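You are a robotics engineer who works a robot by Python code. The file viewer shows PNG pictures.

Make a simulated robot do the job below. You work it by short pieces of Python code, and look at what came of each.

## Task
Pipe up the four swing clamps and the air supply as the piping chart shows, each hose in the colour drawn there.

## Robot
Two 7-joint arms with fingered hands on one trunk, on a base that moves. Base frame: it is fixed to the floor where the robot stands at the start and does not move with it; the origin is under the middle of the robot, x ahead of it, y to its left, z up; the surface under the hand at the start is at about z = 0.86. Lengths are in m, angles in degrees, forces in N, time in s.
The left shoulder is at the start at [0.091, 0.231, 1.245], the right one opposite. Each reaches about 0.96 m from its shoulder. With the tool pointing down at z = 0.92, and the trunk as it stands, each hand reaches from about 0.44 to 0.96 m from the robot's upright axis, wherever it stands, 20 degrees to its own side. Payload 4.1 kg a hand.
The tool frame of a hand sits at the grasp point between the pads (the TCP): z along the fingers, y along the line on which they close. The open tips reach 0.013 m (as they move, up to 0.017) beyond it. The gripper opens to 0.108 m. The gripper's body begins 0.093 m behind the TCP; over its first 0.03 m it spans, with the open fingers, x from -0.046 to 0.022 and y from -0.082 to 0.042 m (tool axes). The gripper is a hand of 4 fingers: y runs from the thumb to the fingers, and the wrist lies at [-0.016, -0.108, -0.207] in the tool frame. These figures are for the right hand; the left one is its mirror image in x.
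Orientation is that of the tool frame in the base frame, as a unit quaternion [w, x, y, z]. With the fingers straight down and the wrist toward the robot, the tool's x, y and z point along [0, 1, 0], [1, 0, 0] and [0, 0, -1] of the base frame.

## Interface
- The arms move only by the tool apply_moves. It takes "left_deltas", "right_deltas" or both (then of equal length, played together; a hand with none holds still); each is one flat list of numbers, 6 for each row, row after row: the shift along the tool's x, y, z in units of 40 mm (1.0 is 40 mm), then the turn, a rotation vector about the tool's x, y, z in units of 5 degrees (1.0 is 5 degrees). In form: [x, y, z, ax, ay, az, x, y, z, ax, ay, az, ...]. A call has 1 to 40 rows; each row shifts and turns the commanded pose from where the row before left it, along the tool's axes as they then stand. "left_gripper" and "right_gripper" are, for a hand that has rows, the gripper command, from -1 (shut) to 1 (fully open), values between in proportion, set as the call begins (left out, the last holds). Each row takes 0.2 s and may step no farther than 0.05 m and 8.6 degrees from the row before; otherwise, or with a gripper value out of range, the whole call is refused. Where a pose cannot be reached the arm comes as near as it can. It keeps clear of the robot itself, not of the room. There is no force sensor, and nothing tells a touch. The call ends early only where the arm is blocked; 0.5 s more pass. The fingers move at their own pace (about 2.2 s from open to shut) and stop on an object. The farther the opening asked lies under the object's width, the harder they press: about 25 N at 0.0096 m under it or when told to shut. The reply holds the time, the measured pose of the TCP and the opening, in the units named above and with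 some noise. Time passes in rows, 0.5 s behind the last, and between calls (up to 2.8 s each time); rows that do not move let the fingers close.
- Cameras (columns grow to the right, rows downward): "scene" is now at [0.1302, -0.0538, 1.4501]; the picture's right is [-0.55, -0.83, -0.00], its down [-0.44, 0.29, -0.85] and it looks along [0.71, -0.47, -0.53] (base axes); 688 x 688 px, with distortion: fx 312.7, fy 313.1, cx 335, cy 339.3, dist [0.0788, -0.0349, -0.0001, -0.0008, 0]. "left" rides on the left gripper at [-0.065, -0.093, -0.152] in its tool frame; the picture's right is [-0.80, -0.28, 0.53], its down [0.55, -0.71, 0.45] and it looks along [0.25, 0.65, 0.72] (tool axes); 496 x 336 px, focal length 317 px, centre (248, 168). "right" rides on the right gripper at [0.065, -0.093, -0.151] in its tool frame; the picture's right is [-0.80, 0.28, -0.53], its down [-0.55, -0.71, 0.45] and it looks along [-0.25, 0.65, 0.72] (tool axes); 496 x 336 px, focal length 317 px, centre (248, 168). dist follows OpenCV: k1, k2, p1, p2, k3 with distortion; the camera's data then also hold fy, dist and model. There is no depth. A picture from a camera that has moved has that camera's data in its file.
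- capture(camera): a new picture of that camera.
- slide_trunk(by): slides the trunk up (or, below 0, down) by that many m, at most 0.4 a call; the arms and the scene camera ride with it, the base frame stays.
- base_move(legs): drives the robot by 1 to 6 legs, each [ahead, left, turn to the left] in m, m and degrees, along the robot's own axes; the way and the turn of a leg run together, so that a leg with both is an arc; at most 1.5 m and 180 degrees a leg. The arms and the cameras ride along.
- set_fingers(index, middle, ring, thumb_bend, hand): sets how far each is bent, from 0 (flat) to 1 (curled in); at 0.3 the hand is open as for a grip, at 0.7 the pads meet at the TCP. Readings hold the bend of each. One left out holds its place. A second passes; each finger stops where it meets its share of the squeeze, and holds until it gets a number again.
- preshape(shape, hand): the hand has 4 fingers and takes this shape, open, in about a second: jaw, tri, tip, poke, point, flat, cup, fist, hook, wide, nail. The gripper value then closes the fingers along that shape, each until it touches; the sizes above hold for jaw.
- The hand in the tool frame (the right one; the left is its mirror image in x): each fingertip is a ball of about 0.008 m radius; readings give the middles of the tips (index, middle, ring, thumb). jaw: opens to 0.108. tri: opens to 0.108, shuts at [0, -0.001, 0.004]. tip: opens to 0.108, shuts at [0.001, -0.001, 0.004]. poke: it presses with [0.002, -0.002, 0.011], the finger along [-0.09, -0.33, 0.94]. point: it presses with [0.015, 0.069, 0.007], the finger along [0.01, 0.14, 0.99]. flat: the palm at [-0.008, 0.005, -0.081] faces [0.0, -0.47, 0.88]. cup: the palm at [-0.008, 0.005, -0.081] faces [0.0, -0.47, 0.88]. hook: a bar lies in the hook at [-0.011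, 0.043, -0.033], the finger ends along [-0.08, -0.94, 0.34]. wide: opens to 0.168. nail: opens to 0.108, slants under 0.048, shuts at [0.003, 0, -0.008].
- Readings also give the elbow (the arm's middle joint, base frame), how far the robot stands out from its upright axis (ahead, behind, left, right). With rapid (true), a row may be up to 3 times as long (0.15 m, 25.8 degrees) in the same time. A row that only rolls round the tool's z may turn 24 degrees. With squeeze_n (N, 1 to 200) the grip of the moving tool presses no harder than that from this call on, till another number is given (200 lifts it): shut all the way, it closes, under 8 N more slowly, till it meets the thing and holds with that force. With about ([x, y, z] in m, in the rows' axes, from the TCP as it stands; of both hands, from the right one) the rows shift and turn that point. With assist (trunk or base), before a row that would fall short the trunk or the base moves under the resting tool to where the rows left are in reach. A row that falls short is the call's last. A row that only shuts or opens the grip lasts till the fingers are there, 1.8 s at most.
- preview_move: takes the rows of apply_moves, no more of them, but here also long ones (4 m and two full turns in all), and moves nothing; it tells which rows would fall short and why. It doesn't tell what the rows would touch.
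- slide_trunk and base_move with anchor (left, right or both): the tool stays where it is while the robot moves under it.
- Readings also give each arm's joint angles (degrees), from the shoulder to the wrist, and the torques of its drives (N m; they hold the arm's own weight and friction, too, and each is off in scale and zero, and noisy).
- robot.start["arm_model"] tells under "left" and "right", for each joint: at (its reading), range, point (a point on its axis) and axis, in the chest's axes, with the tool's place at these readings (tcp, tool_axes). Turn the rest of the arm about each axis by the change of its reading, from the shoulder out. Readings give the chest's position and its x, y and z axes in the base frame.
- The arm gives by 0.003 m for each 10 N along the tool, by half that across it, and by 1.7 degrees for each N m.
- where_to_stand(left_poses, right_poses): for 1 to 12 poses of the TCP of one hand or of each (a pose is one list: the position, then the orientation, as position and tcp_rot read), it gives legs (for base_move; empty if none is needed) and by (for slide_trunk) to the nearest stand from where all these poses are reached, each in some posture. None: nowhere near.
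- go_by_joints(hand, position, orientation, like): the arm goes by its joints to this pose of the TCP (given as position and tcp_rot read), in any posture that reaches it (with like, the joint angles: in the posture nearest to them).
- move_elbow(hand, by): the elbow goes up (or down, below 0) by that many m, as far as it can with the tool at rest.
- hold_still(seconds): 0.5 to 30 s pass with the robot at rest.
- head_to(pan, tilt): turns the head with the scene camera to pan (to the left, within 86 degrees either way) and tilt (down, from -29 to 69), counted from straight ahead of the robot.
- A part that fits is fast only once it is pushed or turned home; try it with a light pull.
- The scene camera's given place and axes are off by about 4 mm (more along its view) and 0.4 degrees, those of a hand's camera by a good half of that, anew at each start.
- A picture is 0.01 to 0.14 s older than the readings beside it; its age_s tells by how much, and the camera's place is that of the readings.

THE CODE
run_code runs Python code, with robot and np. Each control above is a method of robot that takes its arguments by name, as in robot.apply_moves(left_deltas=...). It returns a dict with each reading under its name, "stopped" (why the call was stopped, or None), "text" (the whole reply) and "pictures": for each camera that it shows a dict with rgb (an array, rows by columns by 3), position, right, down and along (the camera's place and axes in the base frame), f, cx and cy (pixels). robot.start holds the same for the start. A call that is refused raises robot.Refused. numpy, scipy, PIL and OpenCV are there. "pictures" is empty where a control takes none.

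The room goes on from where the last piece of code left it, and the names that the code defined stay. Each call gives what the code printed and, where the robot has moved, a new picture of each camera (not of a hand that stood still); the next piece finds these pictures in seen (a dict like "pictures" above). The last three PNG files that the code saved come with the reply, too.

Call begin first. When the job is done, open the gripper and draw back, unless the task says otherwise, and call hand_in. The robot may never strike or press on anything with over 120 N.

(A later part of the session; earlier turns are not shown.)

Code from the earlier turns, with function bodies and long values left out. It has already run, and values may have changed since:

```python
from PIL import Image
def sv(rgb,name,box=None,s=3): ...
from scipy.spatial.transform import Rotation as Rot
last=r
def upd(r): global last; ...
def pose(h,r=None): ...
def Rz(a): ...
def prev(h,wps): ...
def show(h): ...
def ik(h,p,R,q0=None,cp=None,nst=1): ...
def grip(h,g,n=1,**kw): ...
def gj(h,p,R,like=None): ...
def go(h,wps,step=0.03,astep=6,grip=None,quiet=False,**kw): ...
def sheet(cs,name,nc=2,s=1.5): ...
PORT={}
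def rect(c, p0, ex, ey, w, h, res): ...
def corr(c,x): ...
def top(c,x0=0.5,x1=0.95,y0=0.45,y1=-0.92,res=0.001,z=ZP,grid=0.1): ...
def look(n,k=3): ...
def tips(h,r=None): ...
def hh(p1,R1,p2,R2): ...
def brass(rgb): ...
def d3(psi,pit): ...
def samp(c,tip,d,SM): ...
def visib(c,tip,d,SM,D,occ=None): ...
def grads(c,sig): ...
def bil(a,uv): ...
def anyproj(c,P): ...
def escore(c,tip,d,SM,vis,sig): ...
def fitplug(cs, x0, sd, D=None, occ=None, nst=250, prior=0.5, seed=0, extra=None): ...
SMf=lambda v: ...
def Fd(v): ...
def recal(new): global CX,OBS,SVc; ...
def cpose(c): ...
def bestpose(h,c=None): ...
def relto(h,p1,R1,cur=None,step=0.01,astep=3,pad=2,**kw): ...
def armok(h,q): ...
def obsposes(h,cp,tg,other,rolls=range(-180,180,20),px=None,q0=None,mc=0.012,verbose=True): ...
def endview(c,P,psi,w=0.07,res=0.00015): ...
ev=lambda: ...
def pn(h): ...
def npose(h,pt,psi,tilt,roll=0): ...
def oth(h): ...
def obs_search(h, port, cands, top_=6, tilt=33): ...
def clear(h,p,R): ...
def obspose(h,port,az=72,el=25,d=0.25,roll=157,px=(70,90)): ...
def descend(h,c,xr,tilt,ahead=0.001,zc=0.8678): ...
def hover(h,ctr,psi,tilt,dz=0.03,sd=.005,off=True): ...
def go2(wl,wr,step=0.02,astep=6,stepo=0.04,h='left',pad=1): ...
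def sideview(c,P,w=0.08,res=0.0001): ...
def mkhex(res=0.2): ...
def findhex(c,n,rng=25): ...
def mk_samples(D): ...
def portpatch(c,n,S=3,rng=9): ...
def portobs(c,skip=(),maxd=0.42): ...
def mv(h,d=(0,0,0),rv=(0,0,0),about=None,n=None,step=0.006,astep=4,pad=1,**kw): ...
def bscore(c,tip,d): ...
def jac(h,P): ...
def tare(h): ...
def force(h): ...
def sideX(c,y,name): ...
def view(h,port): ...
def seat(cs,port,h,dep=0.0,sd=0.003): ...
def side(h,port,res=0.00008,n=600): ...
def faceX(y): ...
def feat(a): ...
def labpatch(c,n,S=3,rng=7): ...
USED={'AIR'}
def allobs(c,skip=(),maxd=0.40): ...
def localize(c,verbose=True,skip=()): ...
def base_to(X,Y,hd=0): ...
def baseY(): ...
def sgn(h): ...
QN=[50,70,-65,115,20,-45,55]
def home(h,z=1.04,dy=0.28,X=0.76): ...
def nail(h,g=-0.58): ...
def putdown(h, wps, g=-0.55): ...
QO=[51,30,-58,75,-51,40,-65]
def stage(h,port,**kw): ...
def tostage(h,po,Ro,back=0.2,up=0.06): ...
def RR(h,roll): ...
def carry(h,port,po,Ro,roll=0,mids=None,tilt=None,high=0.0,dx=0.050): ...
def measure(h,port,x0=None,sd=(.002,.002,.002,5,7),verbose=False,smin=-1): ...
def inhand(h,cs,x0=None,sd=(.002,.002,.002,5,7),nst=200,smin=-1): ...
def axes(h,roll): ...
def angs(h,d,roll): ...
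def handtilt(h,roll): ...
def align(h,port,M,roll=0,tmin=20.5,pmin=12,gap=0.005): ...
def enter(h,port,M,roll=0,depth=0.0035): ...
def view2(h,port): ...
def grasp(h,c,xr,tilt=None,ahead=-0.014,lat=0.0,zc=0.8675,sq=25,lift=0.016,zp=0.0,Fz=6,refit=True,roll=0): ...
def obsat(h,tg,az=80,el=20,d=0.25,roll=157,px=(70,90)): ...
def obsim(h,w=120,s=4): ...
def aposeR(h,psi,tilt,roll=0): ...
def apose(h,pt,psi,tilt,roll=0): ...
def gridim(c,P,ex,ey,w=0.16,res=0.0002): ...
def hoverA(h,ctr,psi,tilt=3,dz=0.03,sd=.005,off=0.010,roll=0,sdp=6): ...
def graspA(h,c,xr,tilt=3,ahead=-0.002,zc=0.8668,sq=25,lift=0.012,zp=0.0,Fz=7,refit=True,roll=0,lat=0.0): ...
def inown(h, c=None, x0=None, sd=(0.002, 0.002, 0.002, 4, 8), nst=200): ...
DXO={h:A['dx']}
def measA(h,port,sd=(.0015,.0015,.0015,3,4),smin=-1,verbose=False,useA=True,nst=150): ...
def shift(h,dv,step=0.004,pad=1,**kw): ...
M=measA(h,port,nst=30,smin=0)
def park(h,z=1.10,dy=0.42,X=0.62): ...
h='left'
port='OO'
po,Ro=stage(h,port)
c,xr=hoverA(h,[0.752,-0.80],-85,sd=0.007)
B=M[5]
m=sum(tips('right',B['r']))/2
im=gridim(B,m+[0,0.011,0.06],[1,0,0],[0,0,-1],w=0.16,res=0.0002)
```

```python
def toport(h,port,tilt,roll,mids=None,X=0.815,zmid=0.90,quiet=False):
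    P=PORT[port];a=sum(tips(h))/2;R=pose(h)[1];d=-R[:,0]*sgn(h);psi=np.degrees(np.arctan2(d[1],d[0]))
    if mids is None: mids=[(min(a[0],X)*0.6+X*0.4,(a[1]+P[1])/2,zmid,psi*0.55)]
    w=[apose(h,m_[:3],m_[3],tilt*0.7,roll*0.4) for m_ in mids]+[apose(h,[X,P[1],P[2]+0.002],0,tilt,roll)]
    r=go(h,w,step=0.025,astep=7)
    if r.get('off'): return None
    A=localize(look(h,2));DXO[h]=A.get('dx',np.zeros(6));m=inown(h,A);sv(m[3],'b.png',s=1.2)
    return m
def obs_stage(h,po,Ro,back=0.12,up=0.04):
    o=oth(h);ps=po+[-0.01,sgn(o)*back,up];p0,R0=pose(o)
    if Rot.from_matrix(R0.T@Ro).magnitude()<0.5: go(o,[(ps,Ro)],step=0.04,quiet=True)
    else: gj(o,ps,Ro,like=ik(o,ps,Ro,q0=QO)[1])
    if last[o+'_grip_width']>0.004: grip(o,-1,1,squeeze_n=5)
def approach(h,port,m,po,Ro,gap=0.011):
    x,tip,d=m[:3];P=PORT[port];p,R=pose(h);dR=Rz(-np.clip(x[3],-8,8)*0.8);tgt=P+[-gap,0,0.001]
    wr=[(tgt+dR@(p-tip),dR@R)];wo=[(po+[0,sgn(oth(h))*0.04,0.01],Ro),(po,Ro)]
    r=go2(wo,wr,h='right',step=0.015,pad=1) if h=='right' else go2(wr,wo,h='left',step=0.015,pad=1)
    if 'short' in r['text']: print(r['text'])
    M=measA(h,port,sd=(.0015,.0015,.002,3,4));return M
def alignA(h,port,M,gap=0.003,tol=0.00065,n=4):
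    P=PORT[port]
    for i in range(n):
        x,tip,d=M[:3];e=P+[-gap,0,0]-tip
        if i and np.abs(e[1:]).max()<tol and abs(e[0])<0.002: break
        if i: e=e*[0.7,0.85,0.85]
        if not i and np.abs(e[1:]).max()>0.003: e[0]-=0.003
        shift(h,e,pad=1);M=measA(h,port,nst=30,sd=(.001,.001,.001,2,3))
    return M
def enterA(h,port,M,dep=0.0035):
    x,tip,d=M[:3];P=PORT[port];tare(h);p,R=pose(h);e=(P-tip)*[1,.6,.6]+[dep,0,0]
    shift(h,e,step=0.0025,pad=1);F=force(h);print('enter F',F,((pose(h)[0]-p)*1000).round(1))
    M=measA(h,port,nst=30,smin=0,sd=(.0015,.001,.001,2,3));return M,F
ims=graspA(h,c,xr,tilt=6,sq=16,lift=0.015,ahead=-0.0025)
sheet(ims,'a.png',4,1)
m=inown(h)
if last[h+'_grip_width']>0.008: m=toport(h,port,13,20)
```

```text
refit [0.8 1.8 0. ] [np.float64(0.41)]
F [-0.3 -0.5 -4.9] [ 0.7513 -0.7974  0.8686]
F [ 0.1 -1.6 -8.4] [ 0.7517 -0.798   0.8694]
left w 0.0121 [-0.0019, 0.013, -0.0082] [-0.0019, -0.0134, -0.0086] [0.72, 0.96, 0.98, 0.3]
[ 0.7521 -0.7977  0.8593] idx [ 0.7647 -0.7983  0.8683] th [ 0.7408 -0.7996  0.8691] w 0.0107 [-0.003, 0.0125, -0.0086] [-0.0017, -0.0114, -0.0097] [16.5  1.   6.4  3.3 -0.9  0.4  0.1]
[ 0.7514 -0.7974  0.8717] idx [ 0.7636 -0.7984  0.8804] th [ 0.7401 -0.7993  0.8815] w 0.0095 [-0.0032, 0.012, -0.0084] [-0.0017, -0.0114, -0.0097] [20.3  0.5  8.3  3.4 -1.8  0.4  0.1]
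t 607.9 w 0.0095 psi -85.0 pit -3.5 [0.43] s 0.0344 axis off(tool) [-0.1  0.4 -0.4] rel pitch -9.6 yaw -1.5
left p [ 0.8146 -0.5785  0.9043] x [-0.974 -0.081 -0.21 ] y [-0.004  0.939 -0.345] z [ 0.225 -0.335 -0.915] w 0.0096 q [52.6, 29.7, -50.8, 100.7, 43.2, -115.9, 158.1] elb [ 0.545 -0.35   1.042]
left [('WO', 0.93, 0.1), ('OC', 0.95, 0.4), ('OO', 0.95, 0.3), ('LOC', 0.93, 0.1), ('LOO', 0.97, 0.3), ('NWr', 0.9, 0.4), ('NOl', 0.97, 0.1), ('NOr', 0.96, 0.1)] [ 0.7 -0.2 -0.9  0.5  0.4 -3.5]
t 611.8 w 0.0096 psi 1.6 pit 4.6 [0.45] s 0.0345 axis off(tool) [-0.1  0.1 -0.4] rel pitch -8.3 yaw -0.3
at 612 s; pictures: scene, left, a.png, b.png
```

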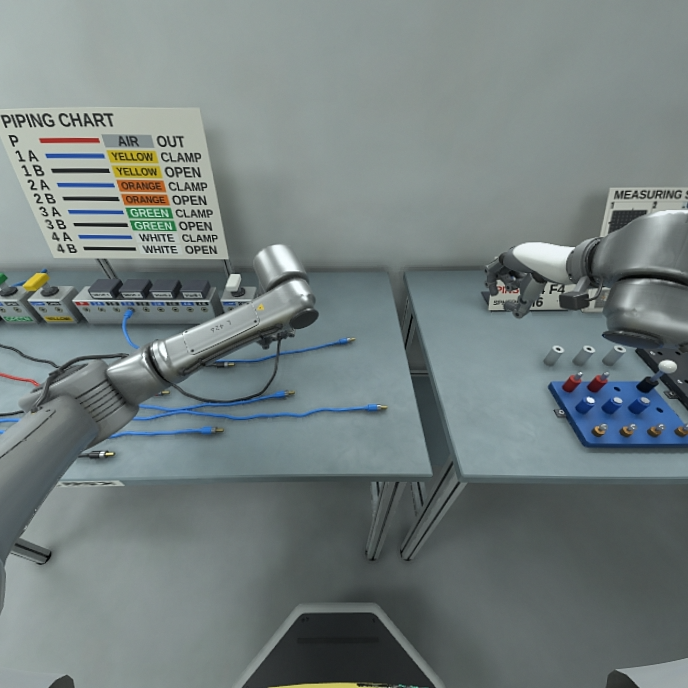

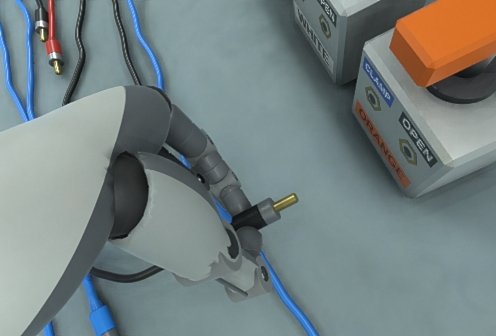

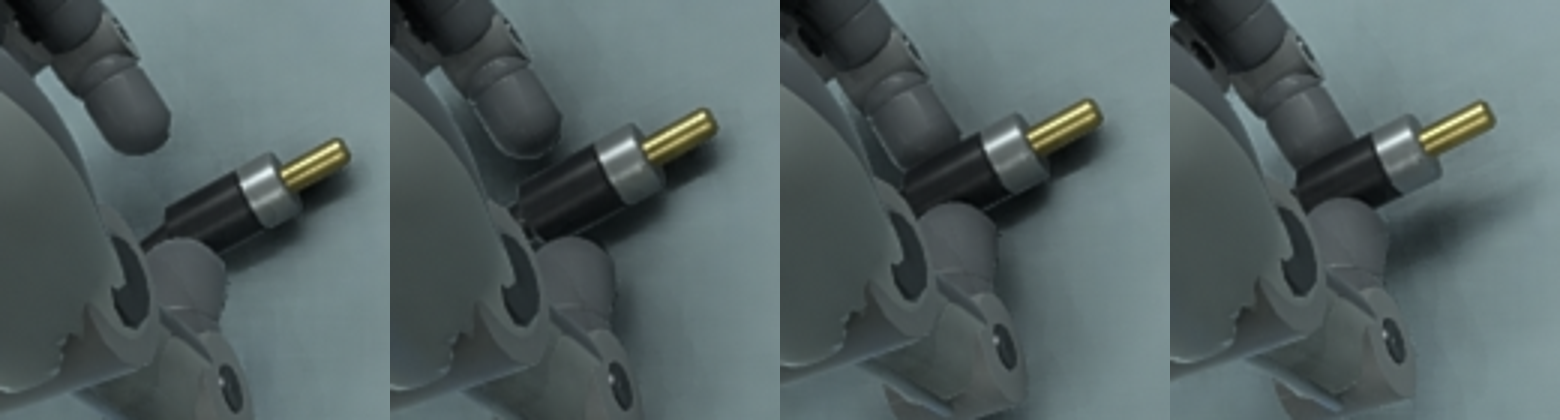

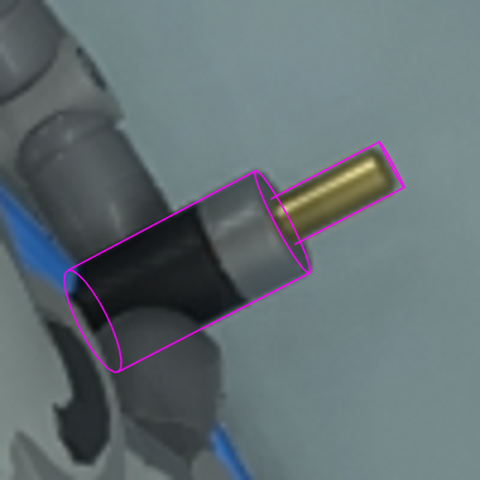

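```python
obs_stage(h,po,Ro,back=0.16,up=0.07)
m=inown(h,corr(look(h,1),DXO[h]),nst=40)
M=approach(h,port,m,po,Ro);im0=M[3];show(h)
M=alignA(h,port,M)
sheet([im0,M[3]],'a.png',1,1.2)
```

```text
right p [ 0.7635 -0.7914  1.0431] x [ 0.97  -0.088 -0.227] y [-0.184  0.344 -0.921] z [0.159 0.935 0.317] w 0.0212 q [47.0, 58.4, -61.0, 90.8, -29.8, 47.1, -78.2] elb [ 0.464 -1.225  1.105]
right w 0.0 [0.0033, 0.0073, -0.0077] [0.0024, -0.005, -0.0095] [0.74, 0.94, 0.96, 0.28]
t 616.8 w 0.0092 psi 1.9 pit 4.4 [0.45] s 0.0345 axis off(tool) [-0.1  0.  -0.4] rel pitch -8.4 yaw 0.0
t 619.9 w 0.0090 ERR [-12.4  -3.1   1.6] psi -0.1 pit 6.2 [0.4  0.42] s 0.0346 off [0.1 0.5 0.6] rel p -7.3 y -1.2 lm 9
left p [ 0.8691 -0.5801  0.8989] x [-0.974 -0.06  -0.217] y [ 0.019  0.938 -0.345] z [ 0.224 -0.341 -0.913] w 0.009 q [57.1, 27.1, -52.1, 87.7, 42.3, -108.7, 151.3] elb [ 0.562 -0.374  1.064]
t 621.0 w 0.0098 ERR [-5.5  0.4 -0.2] psi -0.5 pit 7.1 [0.38 0.46] s 0.0343 off [0.1 0.9 0.9] rel p -6.6 y -1.9 lm 9
t 622.0 w 0.0093 ERR [-4.6  1.  -0.6] psi 0.0 pit 6.2 [0.36 0.45] s 0.0346 off [0.1 0.9 1.3] rel p -7.1 y -1.2 lm 8
t 622.9 w 0.0093 ERR [-3.2 -0.   0.2] psi 0.2 pit 6.3 [0.36 0.45] s 0.0342 off [0.2 1.3 2.1] rel p -7.0 y -1.1 lm 7
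at 623 s; pictures: scene, right, left, a.png
```

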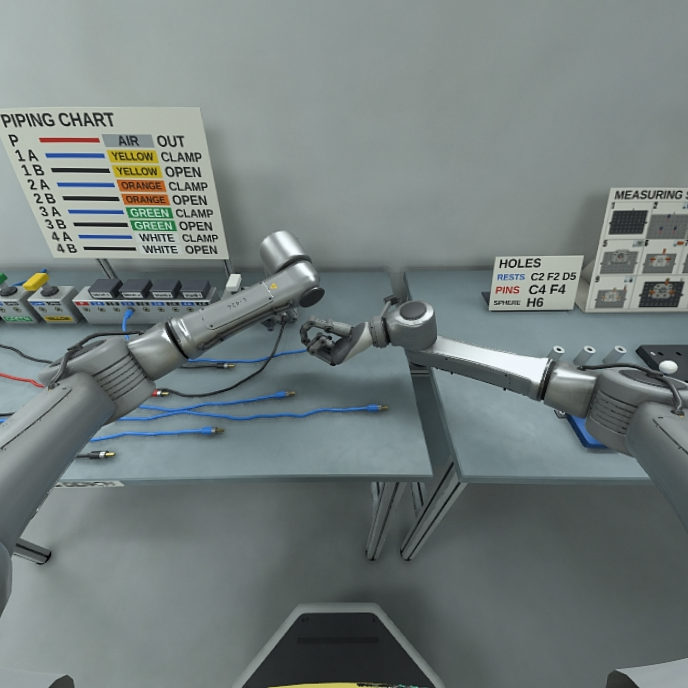

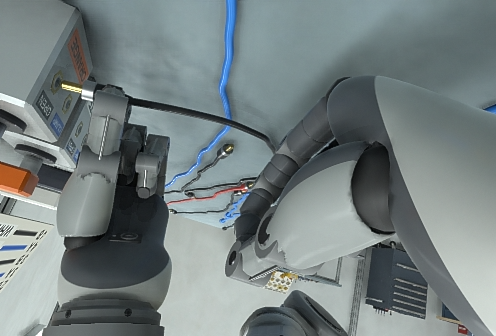

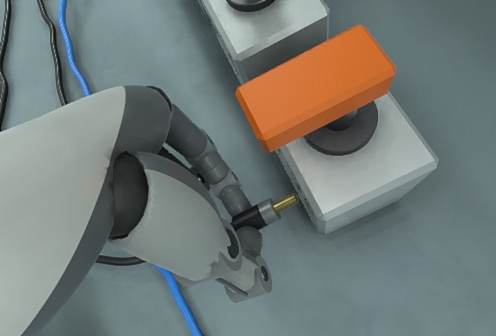

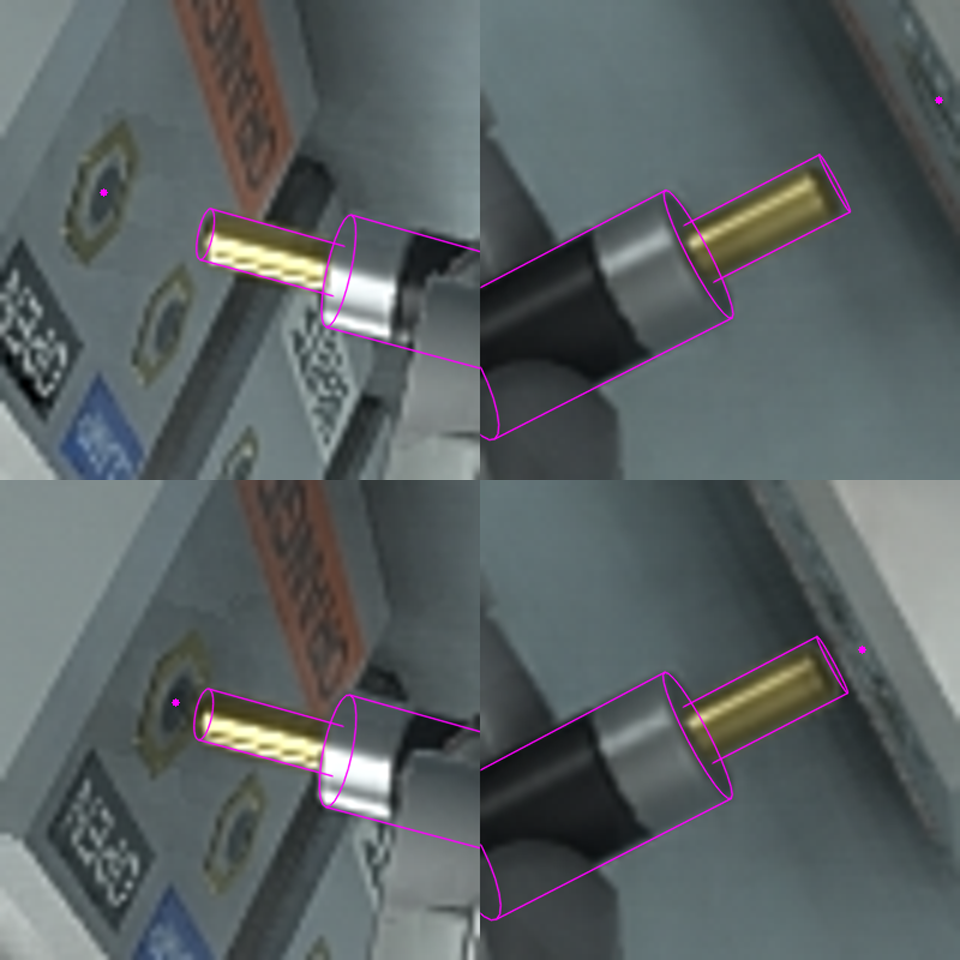

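```python
def pushA(h,port,M,Fmax=17.5,nmax=9):
    P=PORT[port];x,tip,d=M[:3];mid=sum(tips(h))/2;s=(tip-mid)@d
    lev=d*s*0.8;lev[0]=0     # sideways travel of the pinch that lines the plug up with the hole
    xs=P[0]+0.0143-s;log=[]
    for i in range(nmax):
        p,R=pose(h);dv=np.array([0.003 if i<4 else 0.0022,0,0])+(lev/2 if i<2 else 0)
        shift(h,dv,step=0.004,pad=0,squeeze_n=25);F=force(h);m=sum(tips(h))/2
        print(' push F',F,'to go %.1f'%((xs-m[0])*1000),((m-P)[1:]*1000).round(1),last[h+'_grip_width']);log.append(F[0])
        if last.get('stopped') or F[0]>Fmax+4 or (F[0]>Fmax-2 and m[0]>xs-0.0005) or m[0]>xs+0.0035: break
        if np.abs(F[1:]).max()>9: print('side force!');break
    return log
def pullA(h,port,Fp=2.5):
    P=PORT[port];m0=sum(tips(h))/2
    for i in range(6):
        F=force(h);shift(h,[-0.0035 if F[0]>9 else -0.002,0,0],step=0.004,pad=0);F=force(h);m=sum(tips(h))/2;print(' pull F',F,((m-m0)*1000).round(1))
        if F[0]<-Fp or m[0]<m0[0]-0.0055: break
    return F[0]<-Fp
def releaseA(h,port):
    P=PORT[port];shift(h,[0.001,0,0],pad=0)
    grip(h,-0.63,1,squeeze_n=5);p,R=pose(h)
    p1=p-R[:,2]*0.022+[-0.008,0,0];p2=p1+[-0.03,0,0.02]
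    go(h,[(p1,R),(p2,R)],step=0.012,quiet=True);USED.add(port)
    B=localize(look(oth(h),3),False);x,tip,d=seat([B],port,h)
    return rect(B,P+[-.012,0,.0],[1,0,0],[0,0,-1],600,400,0.0001)
M,F=enterA(h,port,M);sv(M[3],'a.png',s=1.2)
if F[0]<5 and M[1][0]-PORT[port][0]>0.0018:
    pushA(h,port,M);sv(view2(h,port),'b.png',s=1.2)
```

```text
enter F [3.4 0.4 0.2] [ 6.6  0.2 -0.4]
t 624.2 w 0.0100 ERR [ 3.  -0.4  0.5] psi -0.7 pit 7.3 [0.32 0.44] s 0.0342 off [0.1 1.2 1.6] rel p -6.4 y -2.2 lm 4
 push F [ 6.8 -0.8  1.7] to go 8.6 [ 1.8 -2.6] 0.0095
 push F [ 7.7 -1.6  2.2] to go 6.1 [ 1.8 -1.9] 0.0098
 push F [14.7 -1.5  1.9] to go 4.3 [ 1.9 -1.1] 0.0092
 push F [18.2 -0.9  0.5] to go 3.2 [ 1.5 -0.1] 0.01
 push F [14.6 -0.3 -0.1] to go -0.3 [1.7 0.5] 0.01
 push F [17.4 -0.6  0.6] to go -0.7 [1.5 0.5] 0.01
at 628 s; pictures: scene, left, a.png, b.png
```

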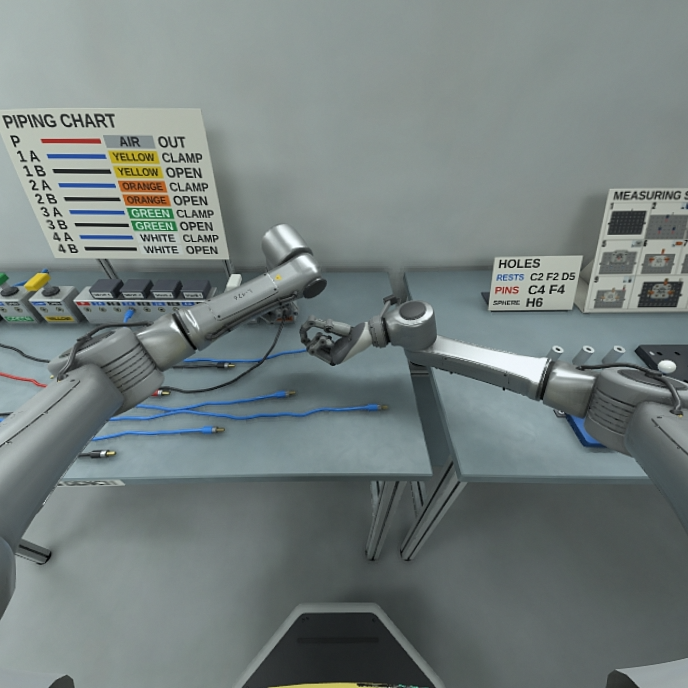

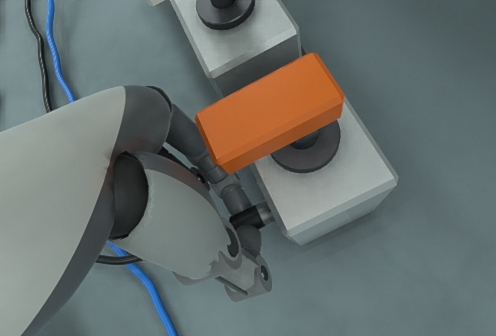

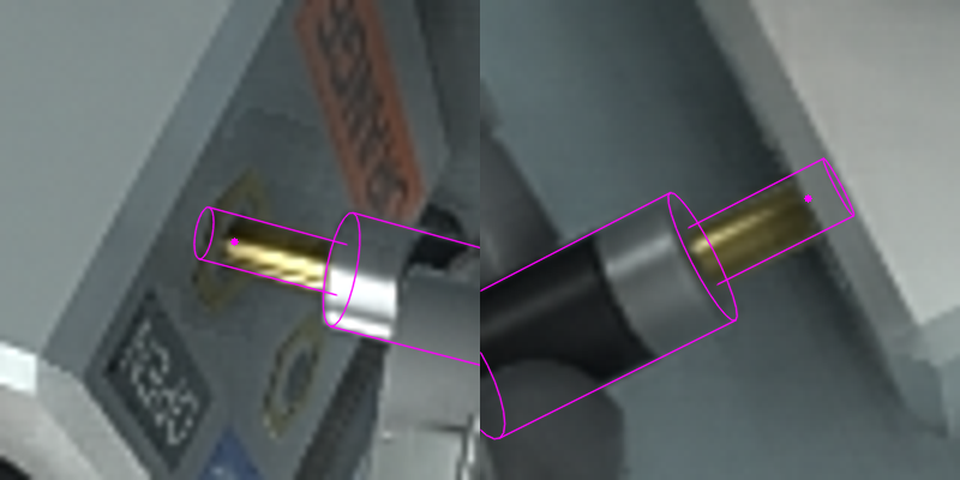

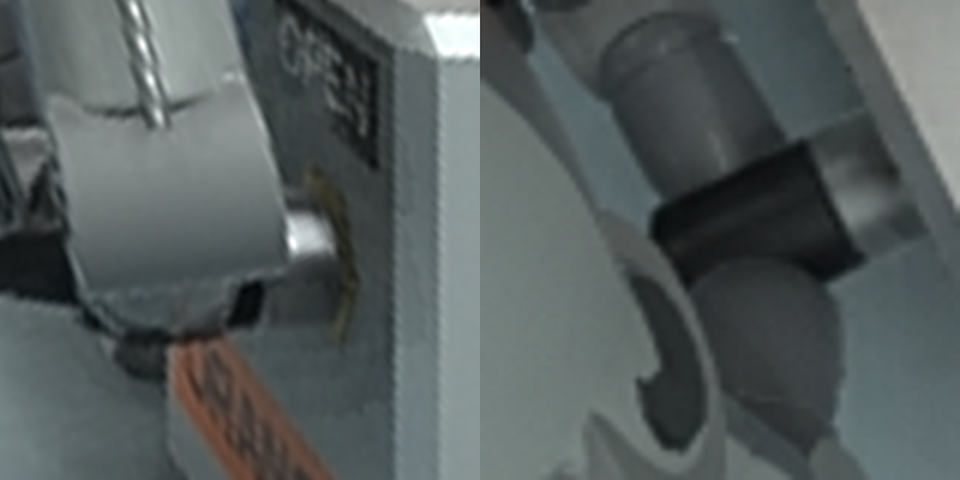

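```python
print(pullA(h,port));im=releaseA(h,port);sv(im,'a.png',s=1)
def obs_out(h,back=0.2,up=0.09):
    o=oth(h);go(o,[(pose(o)[0]+[-0.02,sgn(o)*back,up],None)],step=0.04,quiet=True)
obs_out(h,back=0.30,up=0.11)
show('right')
c=look('scene');Image.fromarray(top(c)).save('b.png')
```

```text
pull F [ 9.5 -1.5  0.4] [-0.6 -0.2  0.1]
 pull F [-0.3 -0.1  0.7] [-1.4 -0.9  0.1]
 pull F [-5.4 -0.1  0.3] [-1.8 -1.   0.1]
True
left w 0.0191 [-0.0027, 0.0193, -0.0067] [-0.0009, -0.0174, -0.0088] [0.71, 0.95, 0.97, 0.3]
gap -0.0 mm psi 0.8 pit 1.7 [0.36] [-17.2  -0.   -0.7]
right p [ 0.7543 -0.9306  1.0868] x [ 0.97  -0.084 -0.229] y [-0.187  0.346 -0.919] z [0.156 0.935 0.32 ] w 0.0 q [42.2, 71.4, -54.7, 87.3, -22.2, 63.2, -84.0] elb [ 0.406 -1.275  1.151]
at 637 s; pictures: scene, right, left, a.png, b.png
```

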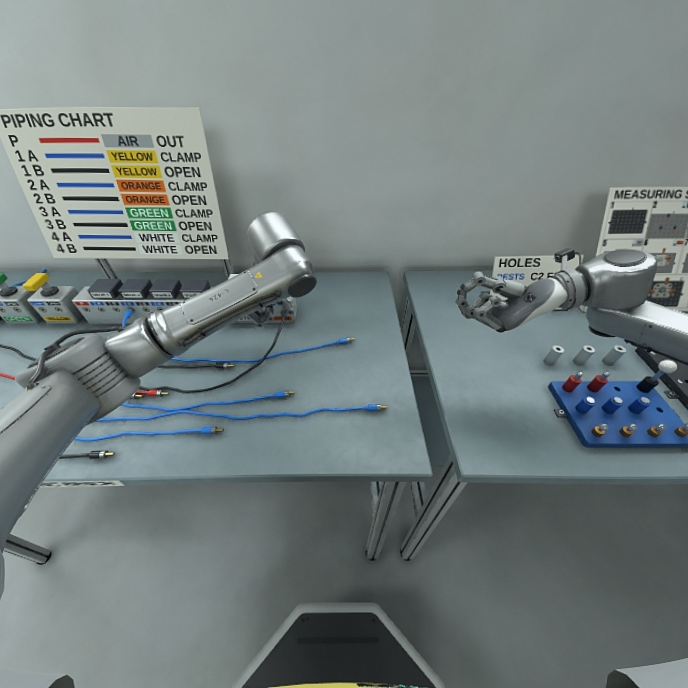

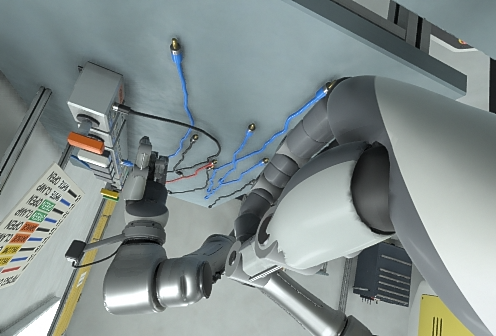

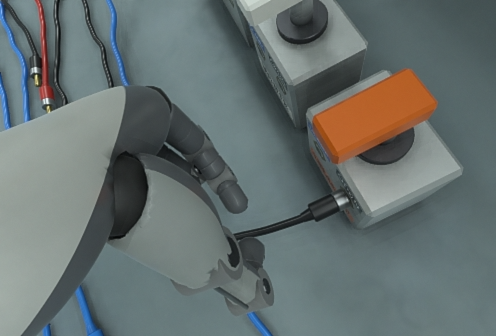

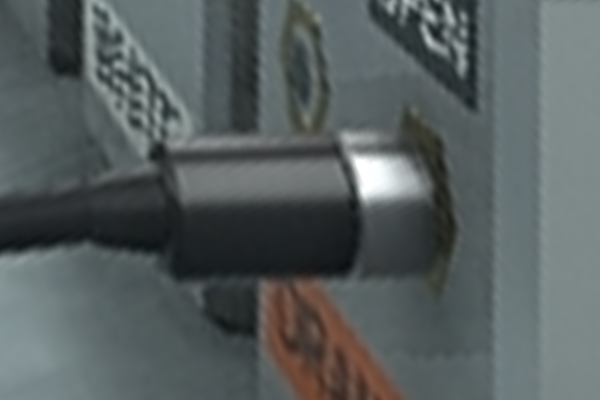

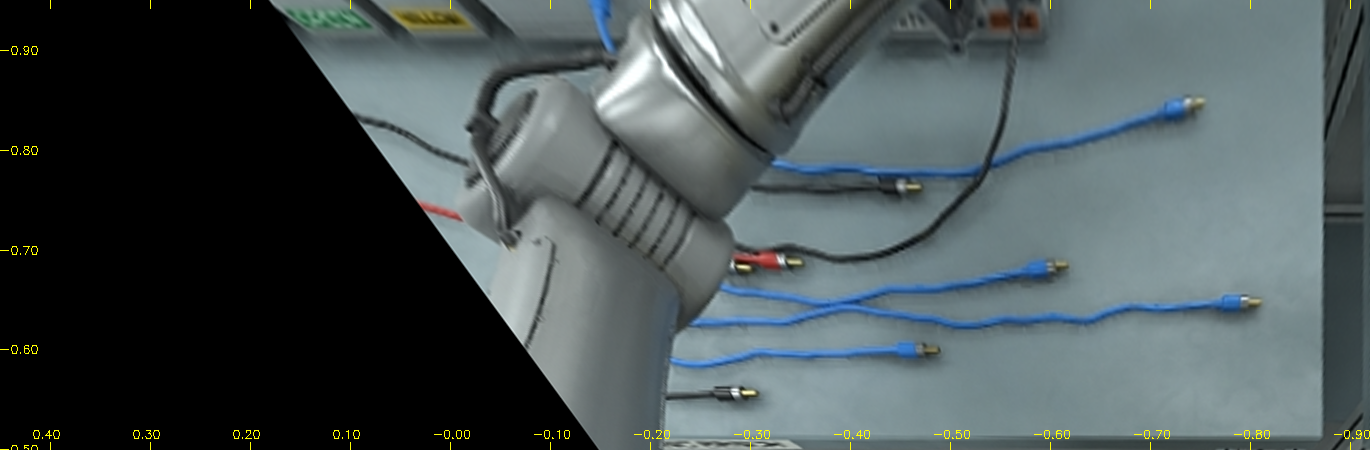

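```python
port='OC'
p,R=apose(h,[0.843,-0.725,0.90],-73,6);print(hh(p,R,*pose('right')))
go(h,[(pose(h)[0]+[-0.03,0,0.02],None)],quiet=True);nail(h)
c,xr=hoverA(h,[0.843,-0.725],-73,tilt=6,sd=0.006)
po,Ro=stage(h,port)
print(prev(h,[apose(h,[0.843,-0.725,0.87],-73,6),apose(h,[0.81,-0.64,0.94],-40,8,8),apose(h,[0.815,-0.55,0.94],0,13,20),apose(h,[0.815,-0.539,0.911],0,13,20),apose(h,[0.90,-0.539,0.911],0,13,20)])['text'])
```

```text
0.091
left w 0.0221 [-0.0021, 0.0188, -0.0073] [-0.0005, -0.0203, -0.0095] [0.7, 0.93, 0.95, 0.3]
left p [ 0.834  -0.7261  0.8911] x [-0.295  0.949 -0.109] y [0.955 0.297 0.002] z [ 0.034 -0.103 -0.994] w 0.0221 q [69.5, 26.9, -80.3, 96.1, 34.5, -84.1, 107.9] elb [ 0.592 -0.402  1.122]
[  0.8423  -0.7249   0.868  -75.3537   0.    ] [np.float64(0.35)]
obs [ 0.7732 -0.5938  0.9739] [0.023 0.099 0.254] (np.float64(0.0), array([ 47.,  30., -57.,  76., -53.,  41., -67.]), np.float64(53.0)) 0.084
every row is in reach
left fingertips at the last pose, as now bent (base frame): [[0.656, -0.808, 0.904], [0.634, -0.808, 0.95], [0.615, -0.803, 0.955], [0.641, -0.841, 0.918]]
at 643 s; pictures: scene, left, a.png
```

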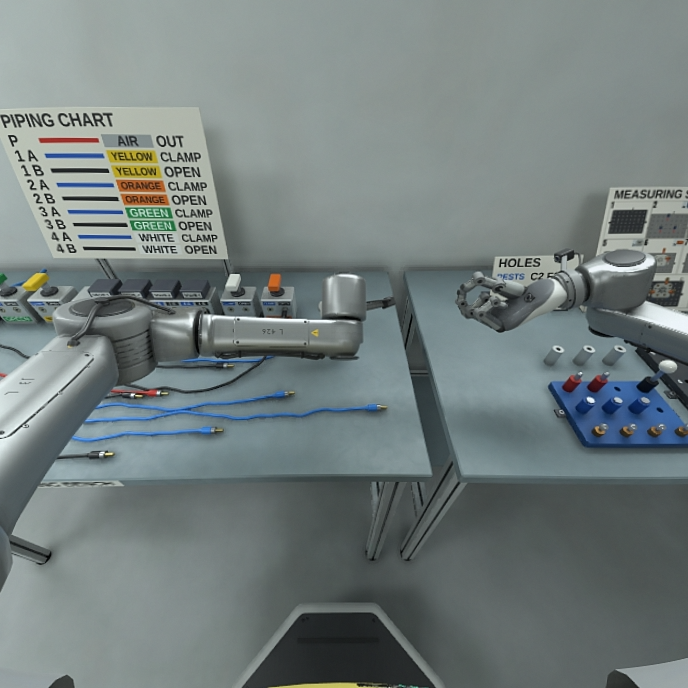

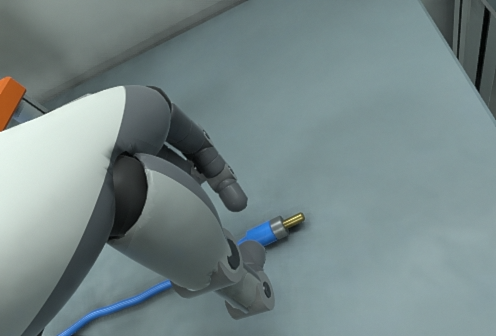

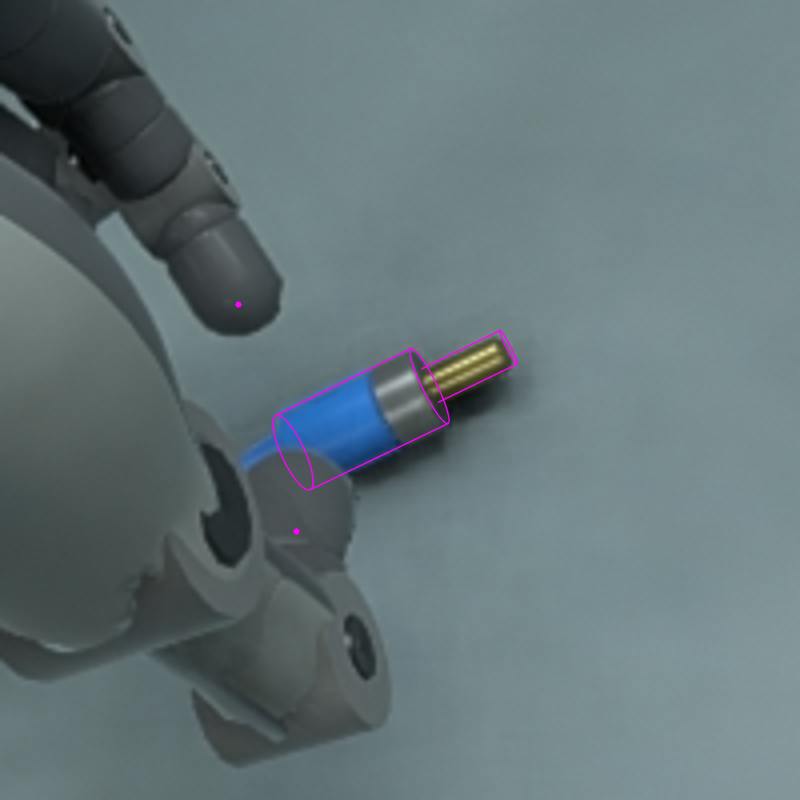

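```python
def toport(h,port,tilt,roll,mids=None,X=0.825,zmid=0.90,dz=0.004):
    P=PORT[port];a=sum(tips(h))/2;R=pose(h)[1];d=-R[:,0]*sgn(h);psi=np.degrees(np.arctan2(d[1],d[0]))
    if mids is None: mids=[(min(a[0],X)*0.6+X*0.4,(a[1]+P[1])/2,zmid,psi*0.55)]
    n=len(mids)
    w=[apose(h,m_[:3],m_[3],6+(tilt-6)*(i+1)/(n+1),roll*(i+1)/(n+1)) for i,m_ in enumerate(mids)]+[apose(h,[X,P[1],P[2]+dz],0,tilt,roll)]
    r=go(h,w,step=0.025,astep=7)
    if r.get('off'): return None
    A=localize(look(h,2));DXO[h]=A.get('dx',np.zeros(6));m=inown(h,A);sv(m[3],'b.png',s=1.2)
    return m
ims=graspA(h,c,xr,tilt=6,sq=16,lift=0.015,ahead=-0.0025)
sheet(ims,'a.png',4,1)
m=inown(h)
if last[h+'_grip_width']>0.008: m=toport(h,port,13,20,mids=[(0.80,-0.64,0.925,-45),(0.80,-0.56,0.935,-10)],dz=0.010)
```

```text
refit [-1.1  0.2  0. ] [np.float64(0.39)]
F [-0.9 -1.1 -3.5] [ 0.8404 -0.7194  0.8682]
F [-1.3 -0.4 -6. ] [ 0.8404 -0.7196  0.8678]
F [-0.5 -1.2 -8.2] [ 0.8401 -0.7197  0.8685]
left w 0.0133 [-0.0035, 0.013, -0.0092] [-0.0005, -0.013, -0.0084] [0.72, 0.96, 0.97, 0.3]
[ 0.8419 -0.7206  0.8593] idx [ 0.8543 -0.7192  0.8679] th [ 0.8301 -0.7241  0.8699] w 0.0112 [-0.0027, 0.0124, -0.0084] [-0.0016, -0.0122, -0.0105] [18.7  3.4  6.5  2.2 -0.8  0.4  0. ]
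[ 0.8412 -0.7194  0.871 ] idx [ 0.8536 -0.7183  0.8792] th [ 0.8295 -0.7229  0.8816] w 0.0108 [-0.0029, 0.0123, -0.008] [-0.0016, -0.0122, -0.0105] [23.2  3.4  8.9  2.  -1.8  0.4  0.1]
t 649.8 w 0.0108 psi -73.7 pit -1.4 [0.37] s 0.0340 axis off(tool) [0.  0.2 0.1] rel pitch -7.3 yaw 1.8
left p [ 0.8241 -0.5398  0.9127] x [-0.974 -0.083 -0.209] y [-0.006  0.94  -0.341] z [ 0.225 -0.331 -0.916] w 0.0098 q [60.9, 41.1, -62.6, 102.8, 56.0, -105.2, 163.8] elb [ 0.557 -0.298  1.114]
left [('WC', 0.9, 0.0), ('WO', 0.93, 0.1), ('OC', 0.94, 0.6), ('LWO', 0.87, 0.4), ('LOC', 0.91, 0.0), ('LOO', 0.92, 0.2), ('NWl', 0.89, 0.3), ('NWr', 0.86, 0.3), ('NOl', 0.95, 0.0)] [ 0.9 -0.8 -0.4 -0.7 -0.4 -2. ]
t 652.9 w 0.0098 psi 1.5 pit 6.0 [0.44] s 0.0338 axis off(tool) [-0.1  0.4 -1.1] rel pitch -7.1 yaw -1.1
at 653 s; pictures: scene, left, a.png, b.png
```

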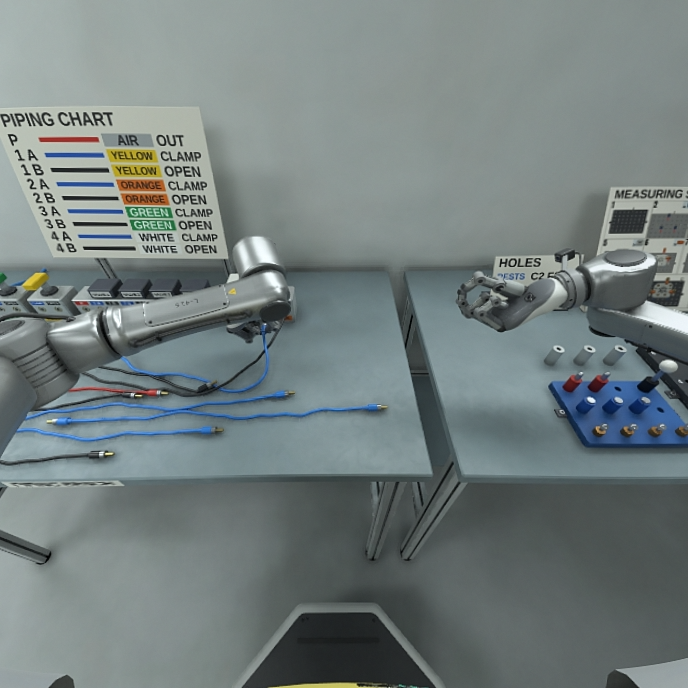

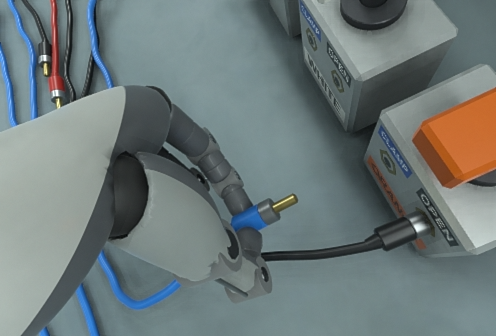

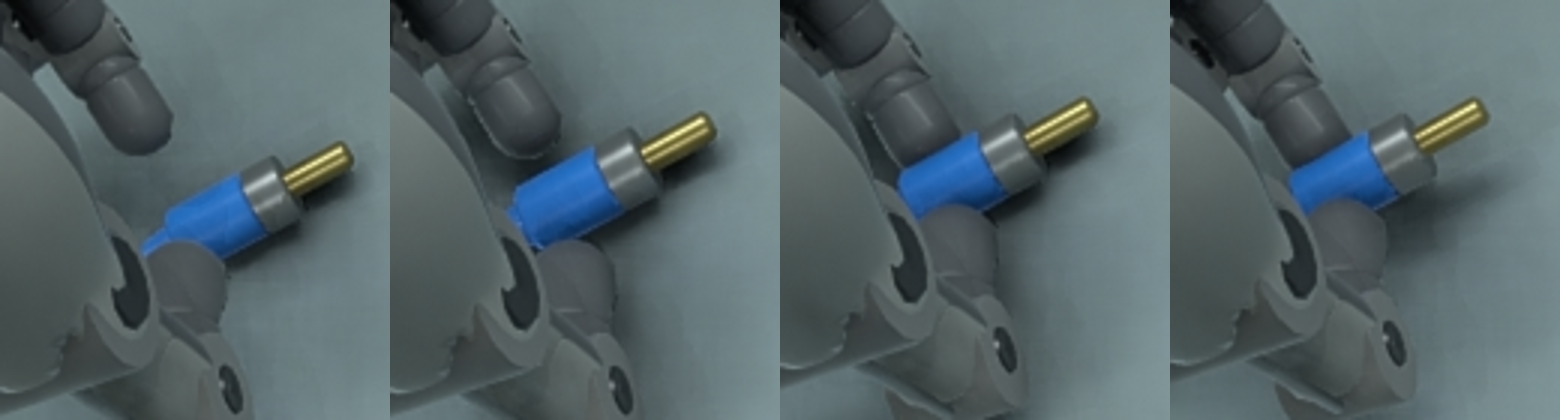

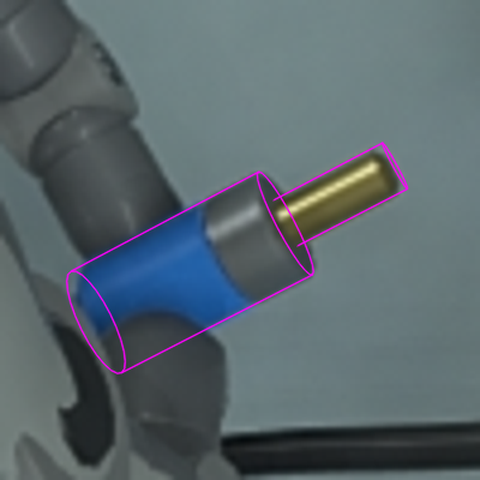

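```python
obs_stage(h,po,Ro,back=0.14,up=0.05)
tare(h)
M=approach(h,port,m,po,Ro);im0=M[3];show(h)
M=alignA(h,port,M)
sheet([im0,M[3]],'a.png',1,1.2)
```

```text
t 657.1 w 0.0106 ERR [-10.4  -2.3   0.9] psi -1.0 pit 8.6 [0.33 0.35] s 0.0327 off [0.  1.3 1.1] rel p -5.2 y -3.3 lm 6
left p [ 0.8695 -0.5423  0.897 ] x [-0.975 -0.063 -0.213] y [ 0.013  0.941 -0.339] z [ 0.222 -0.333 -0.916] w 0.0106 q [62.9, 37.2, -64.1, 91.2, 54.0, -100.1, 156.9] elb [ 0.57  -0.322  1.115]
t 657.8 w 0.0106 ERR [-5.  -0.6  1.1] psi -0.6 pit 9.0 [0.23 0.46] s 0.0320 off [0.  0.6 0.5] rel p -4.5 y -2.9 lm 6
t 658.4 w 0.0106 ERR [-2.8  1.5 -1.2] psi -0.1 pit 8.2 [0.22 0.43] s 0.0332 off [0.  0.7 0.8] rel p -5.2 y -2.3 lm 6
t 659.0 w 0.0106 ERR [-3.4  0.1 -0.2] psi -0.2 pit 7.7 [0.26 0.43] s 0.0329 off [0.1 1.  0.9] rel p -5.6 y -2.2 lm 6
at 659 s; pictures: scene, right, left, a.png
```

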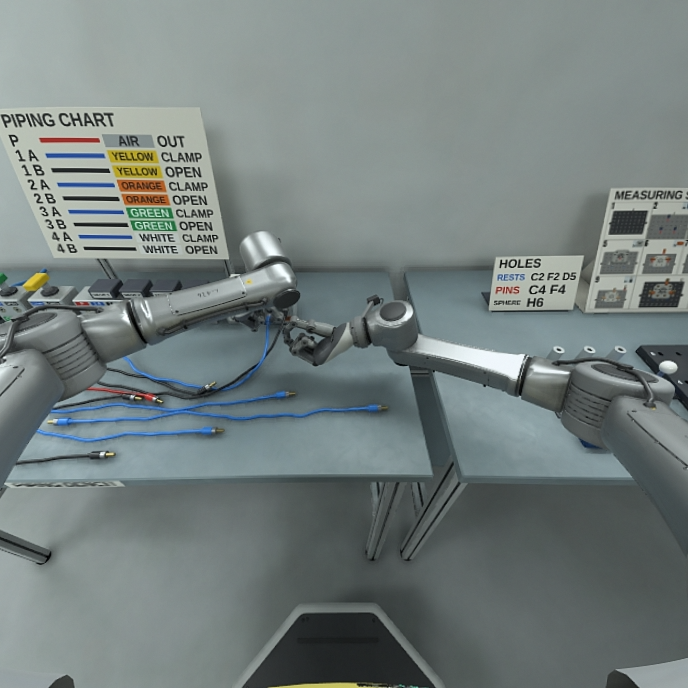

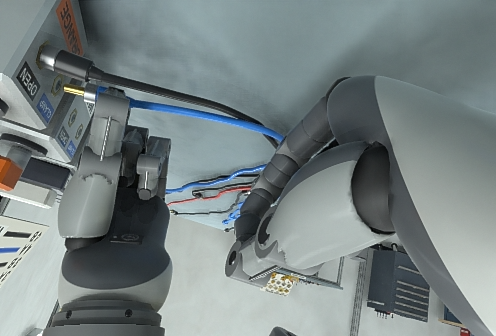

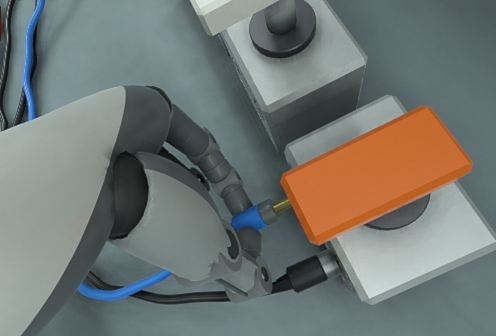

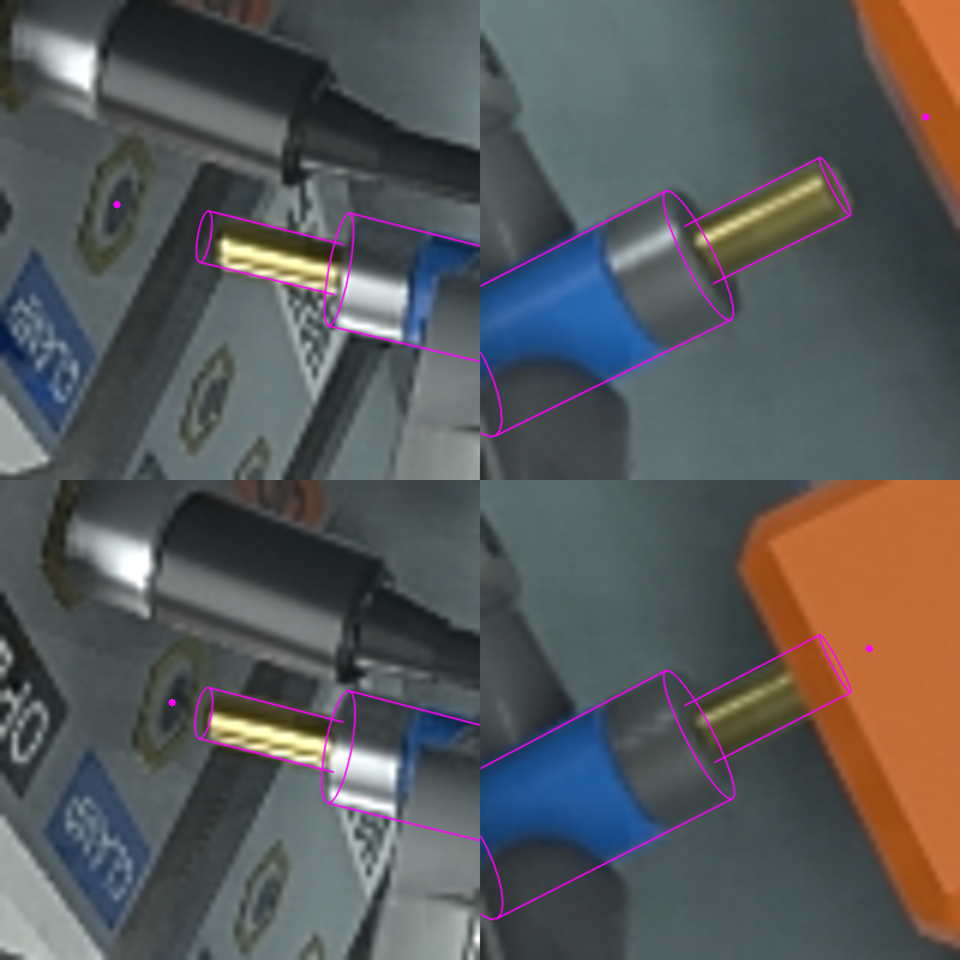

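```python
M,F=enterA(h,port,M);sv(M[3],'a.png',s=1.2)
if F[0]<5 and M[1][0]-PORT[port][0]>0.0018:
    pushA(h,port,M);sv(view2(h,port),'b.png',s=1.2)
```

```text
enter F [ 3.8 -0.1 -0.5] [7.6 1.9 0.5]
t 660.2 w 0.0106 ERR [ 2.9  1.4 -0.2] psi 0.7 pit 6.9 [0.19 0.38] s 0.0332 off [0.1 0.9 1.2] rel p -6.2 y -1.2 lm 3
 push F [ 5.9  0.3 -0.2] to go 11.4 [ 1.4 -3.8] 0.0101
 push F [7.8 0.2 0. ] to go 9.0 [ 1.7 -1.6] 0.0097
 push F [12.6  0.3 -0.9] to go 8.5 [ 2.3 -2.4] 0.0102
 push F [20.8  0.5 -1.2] to go 5.3 [ 1.4 -1.7] 0.0106
 push F [18.5 -0.3 -3. ] to go 1.8 [ 1.2 -0. ] 0.0106
 push F [20.1 -0.6 -3.5] to go 1.0 [ 1.2 -0.2] 0.0107
 push F [20.3 -1.2 -3.6] to go 0.1 [1.9 1.2] 0.011
at 665 s; pictures: scene, left, a.png, b.png
```

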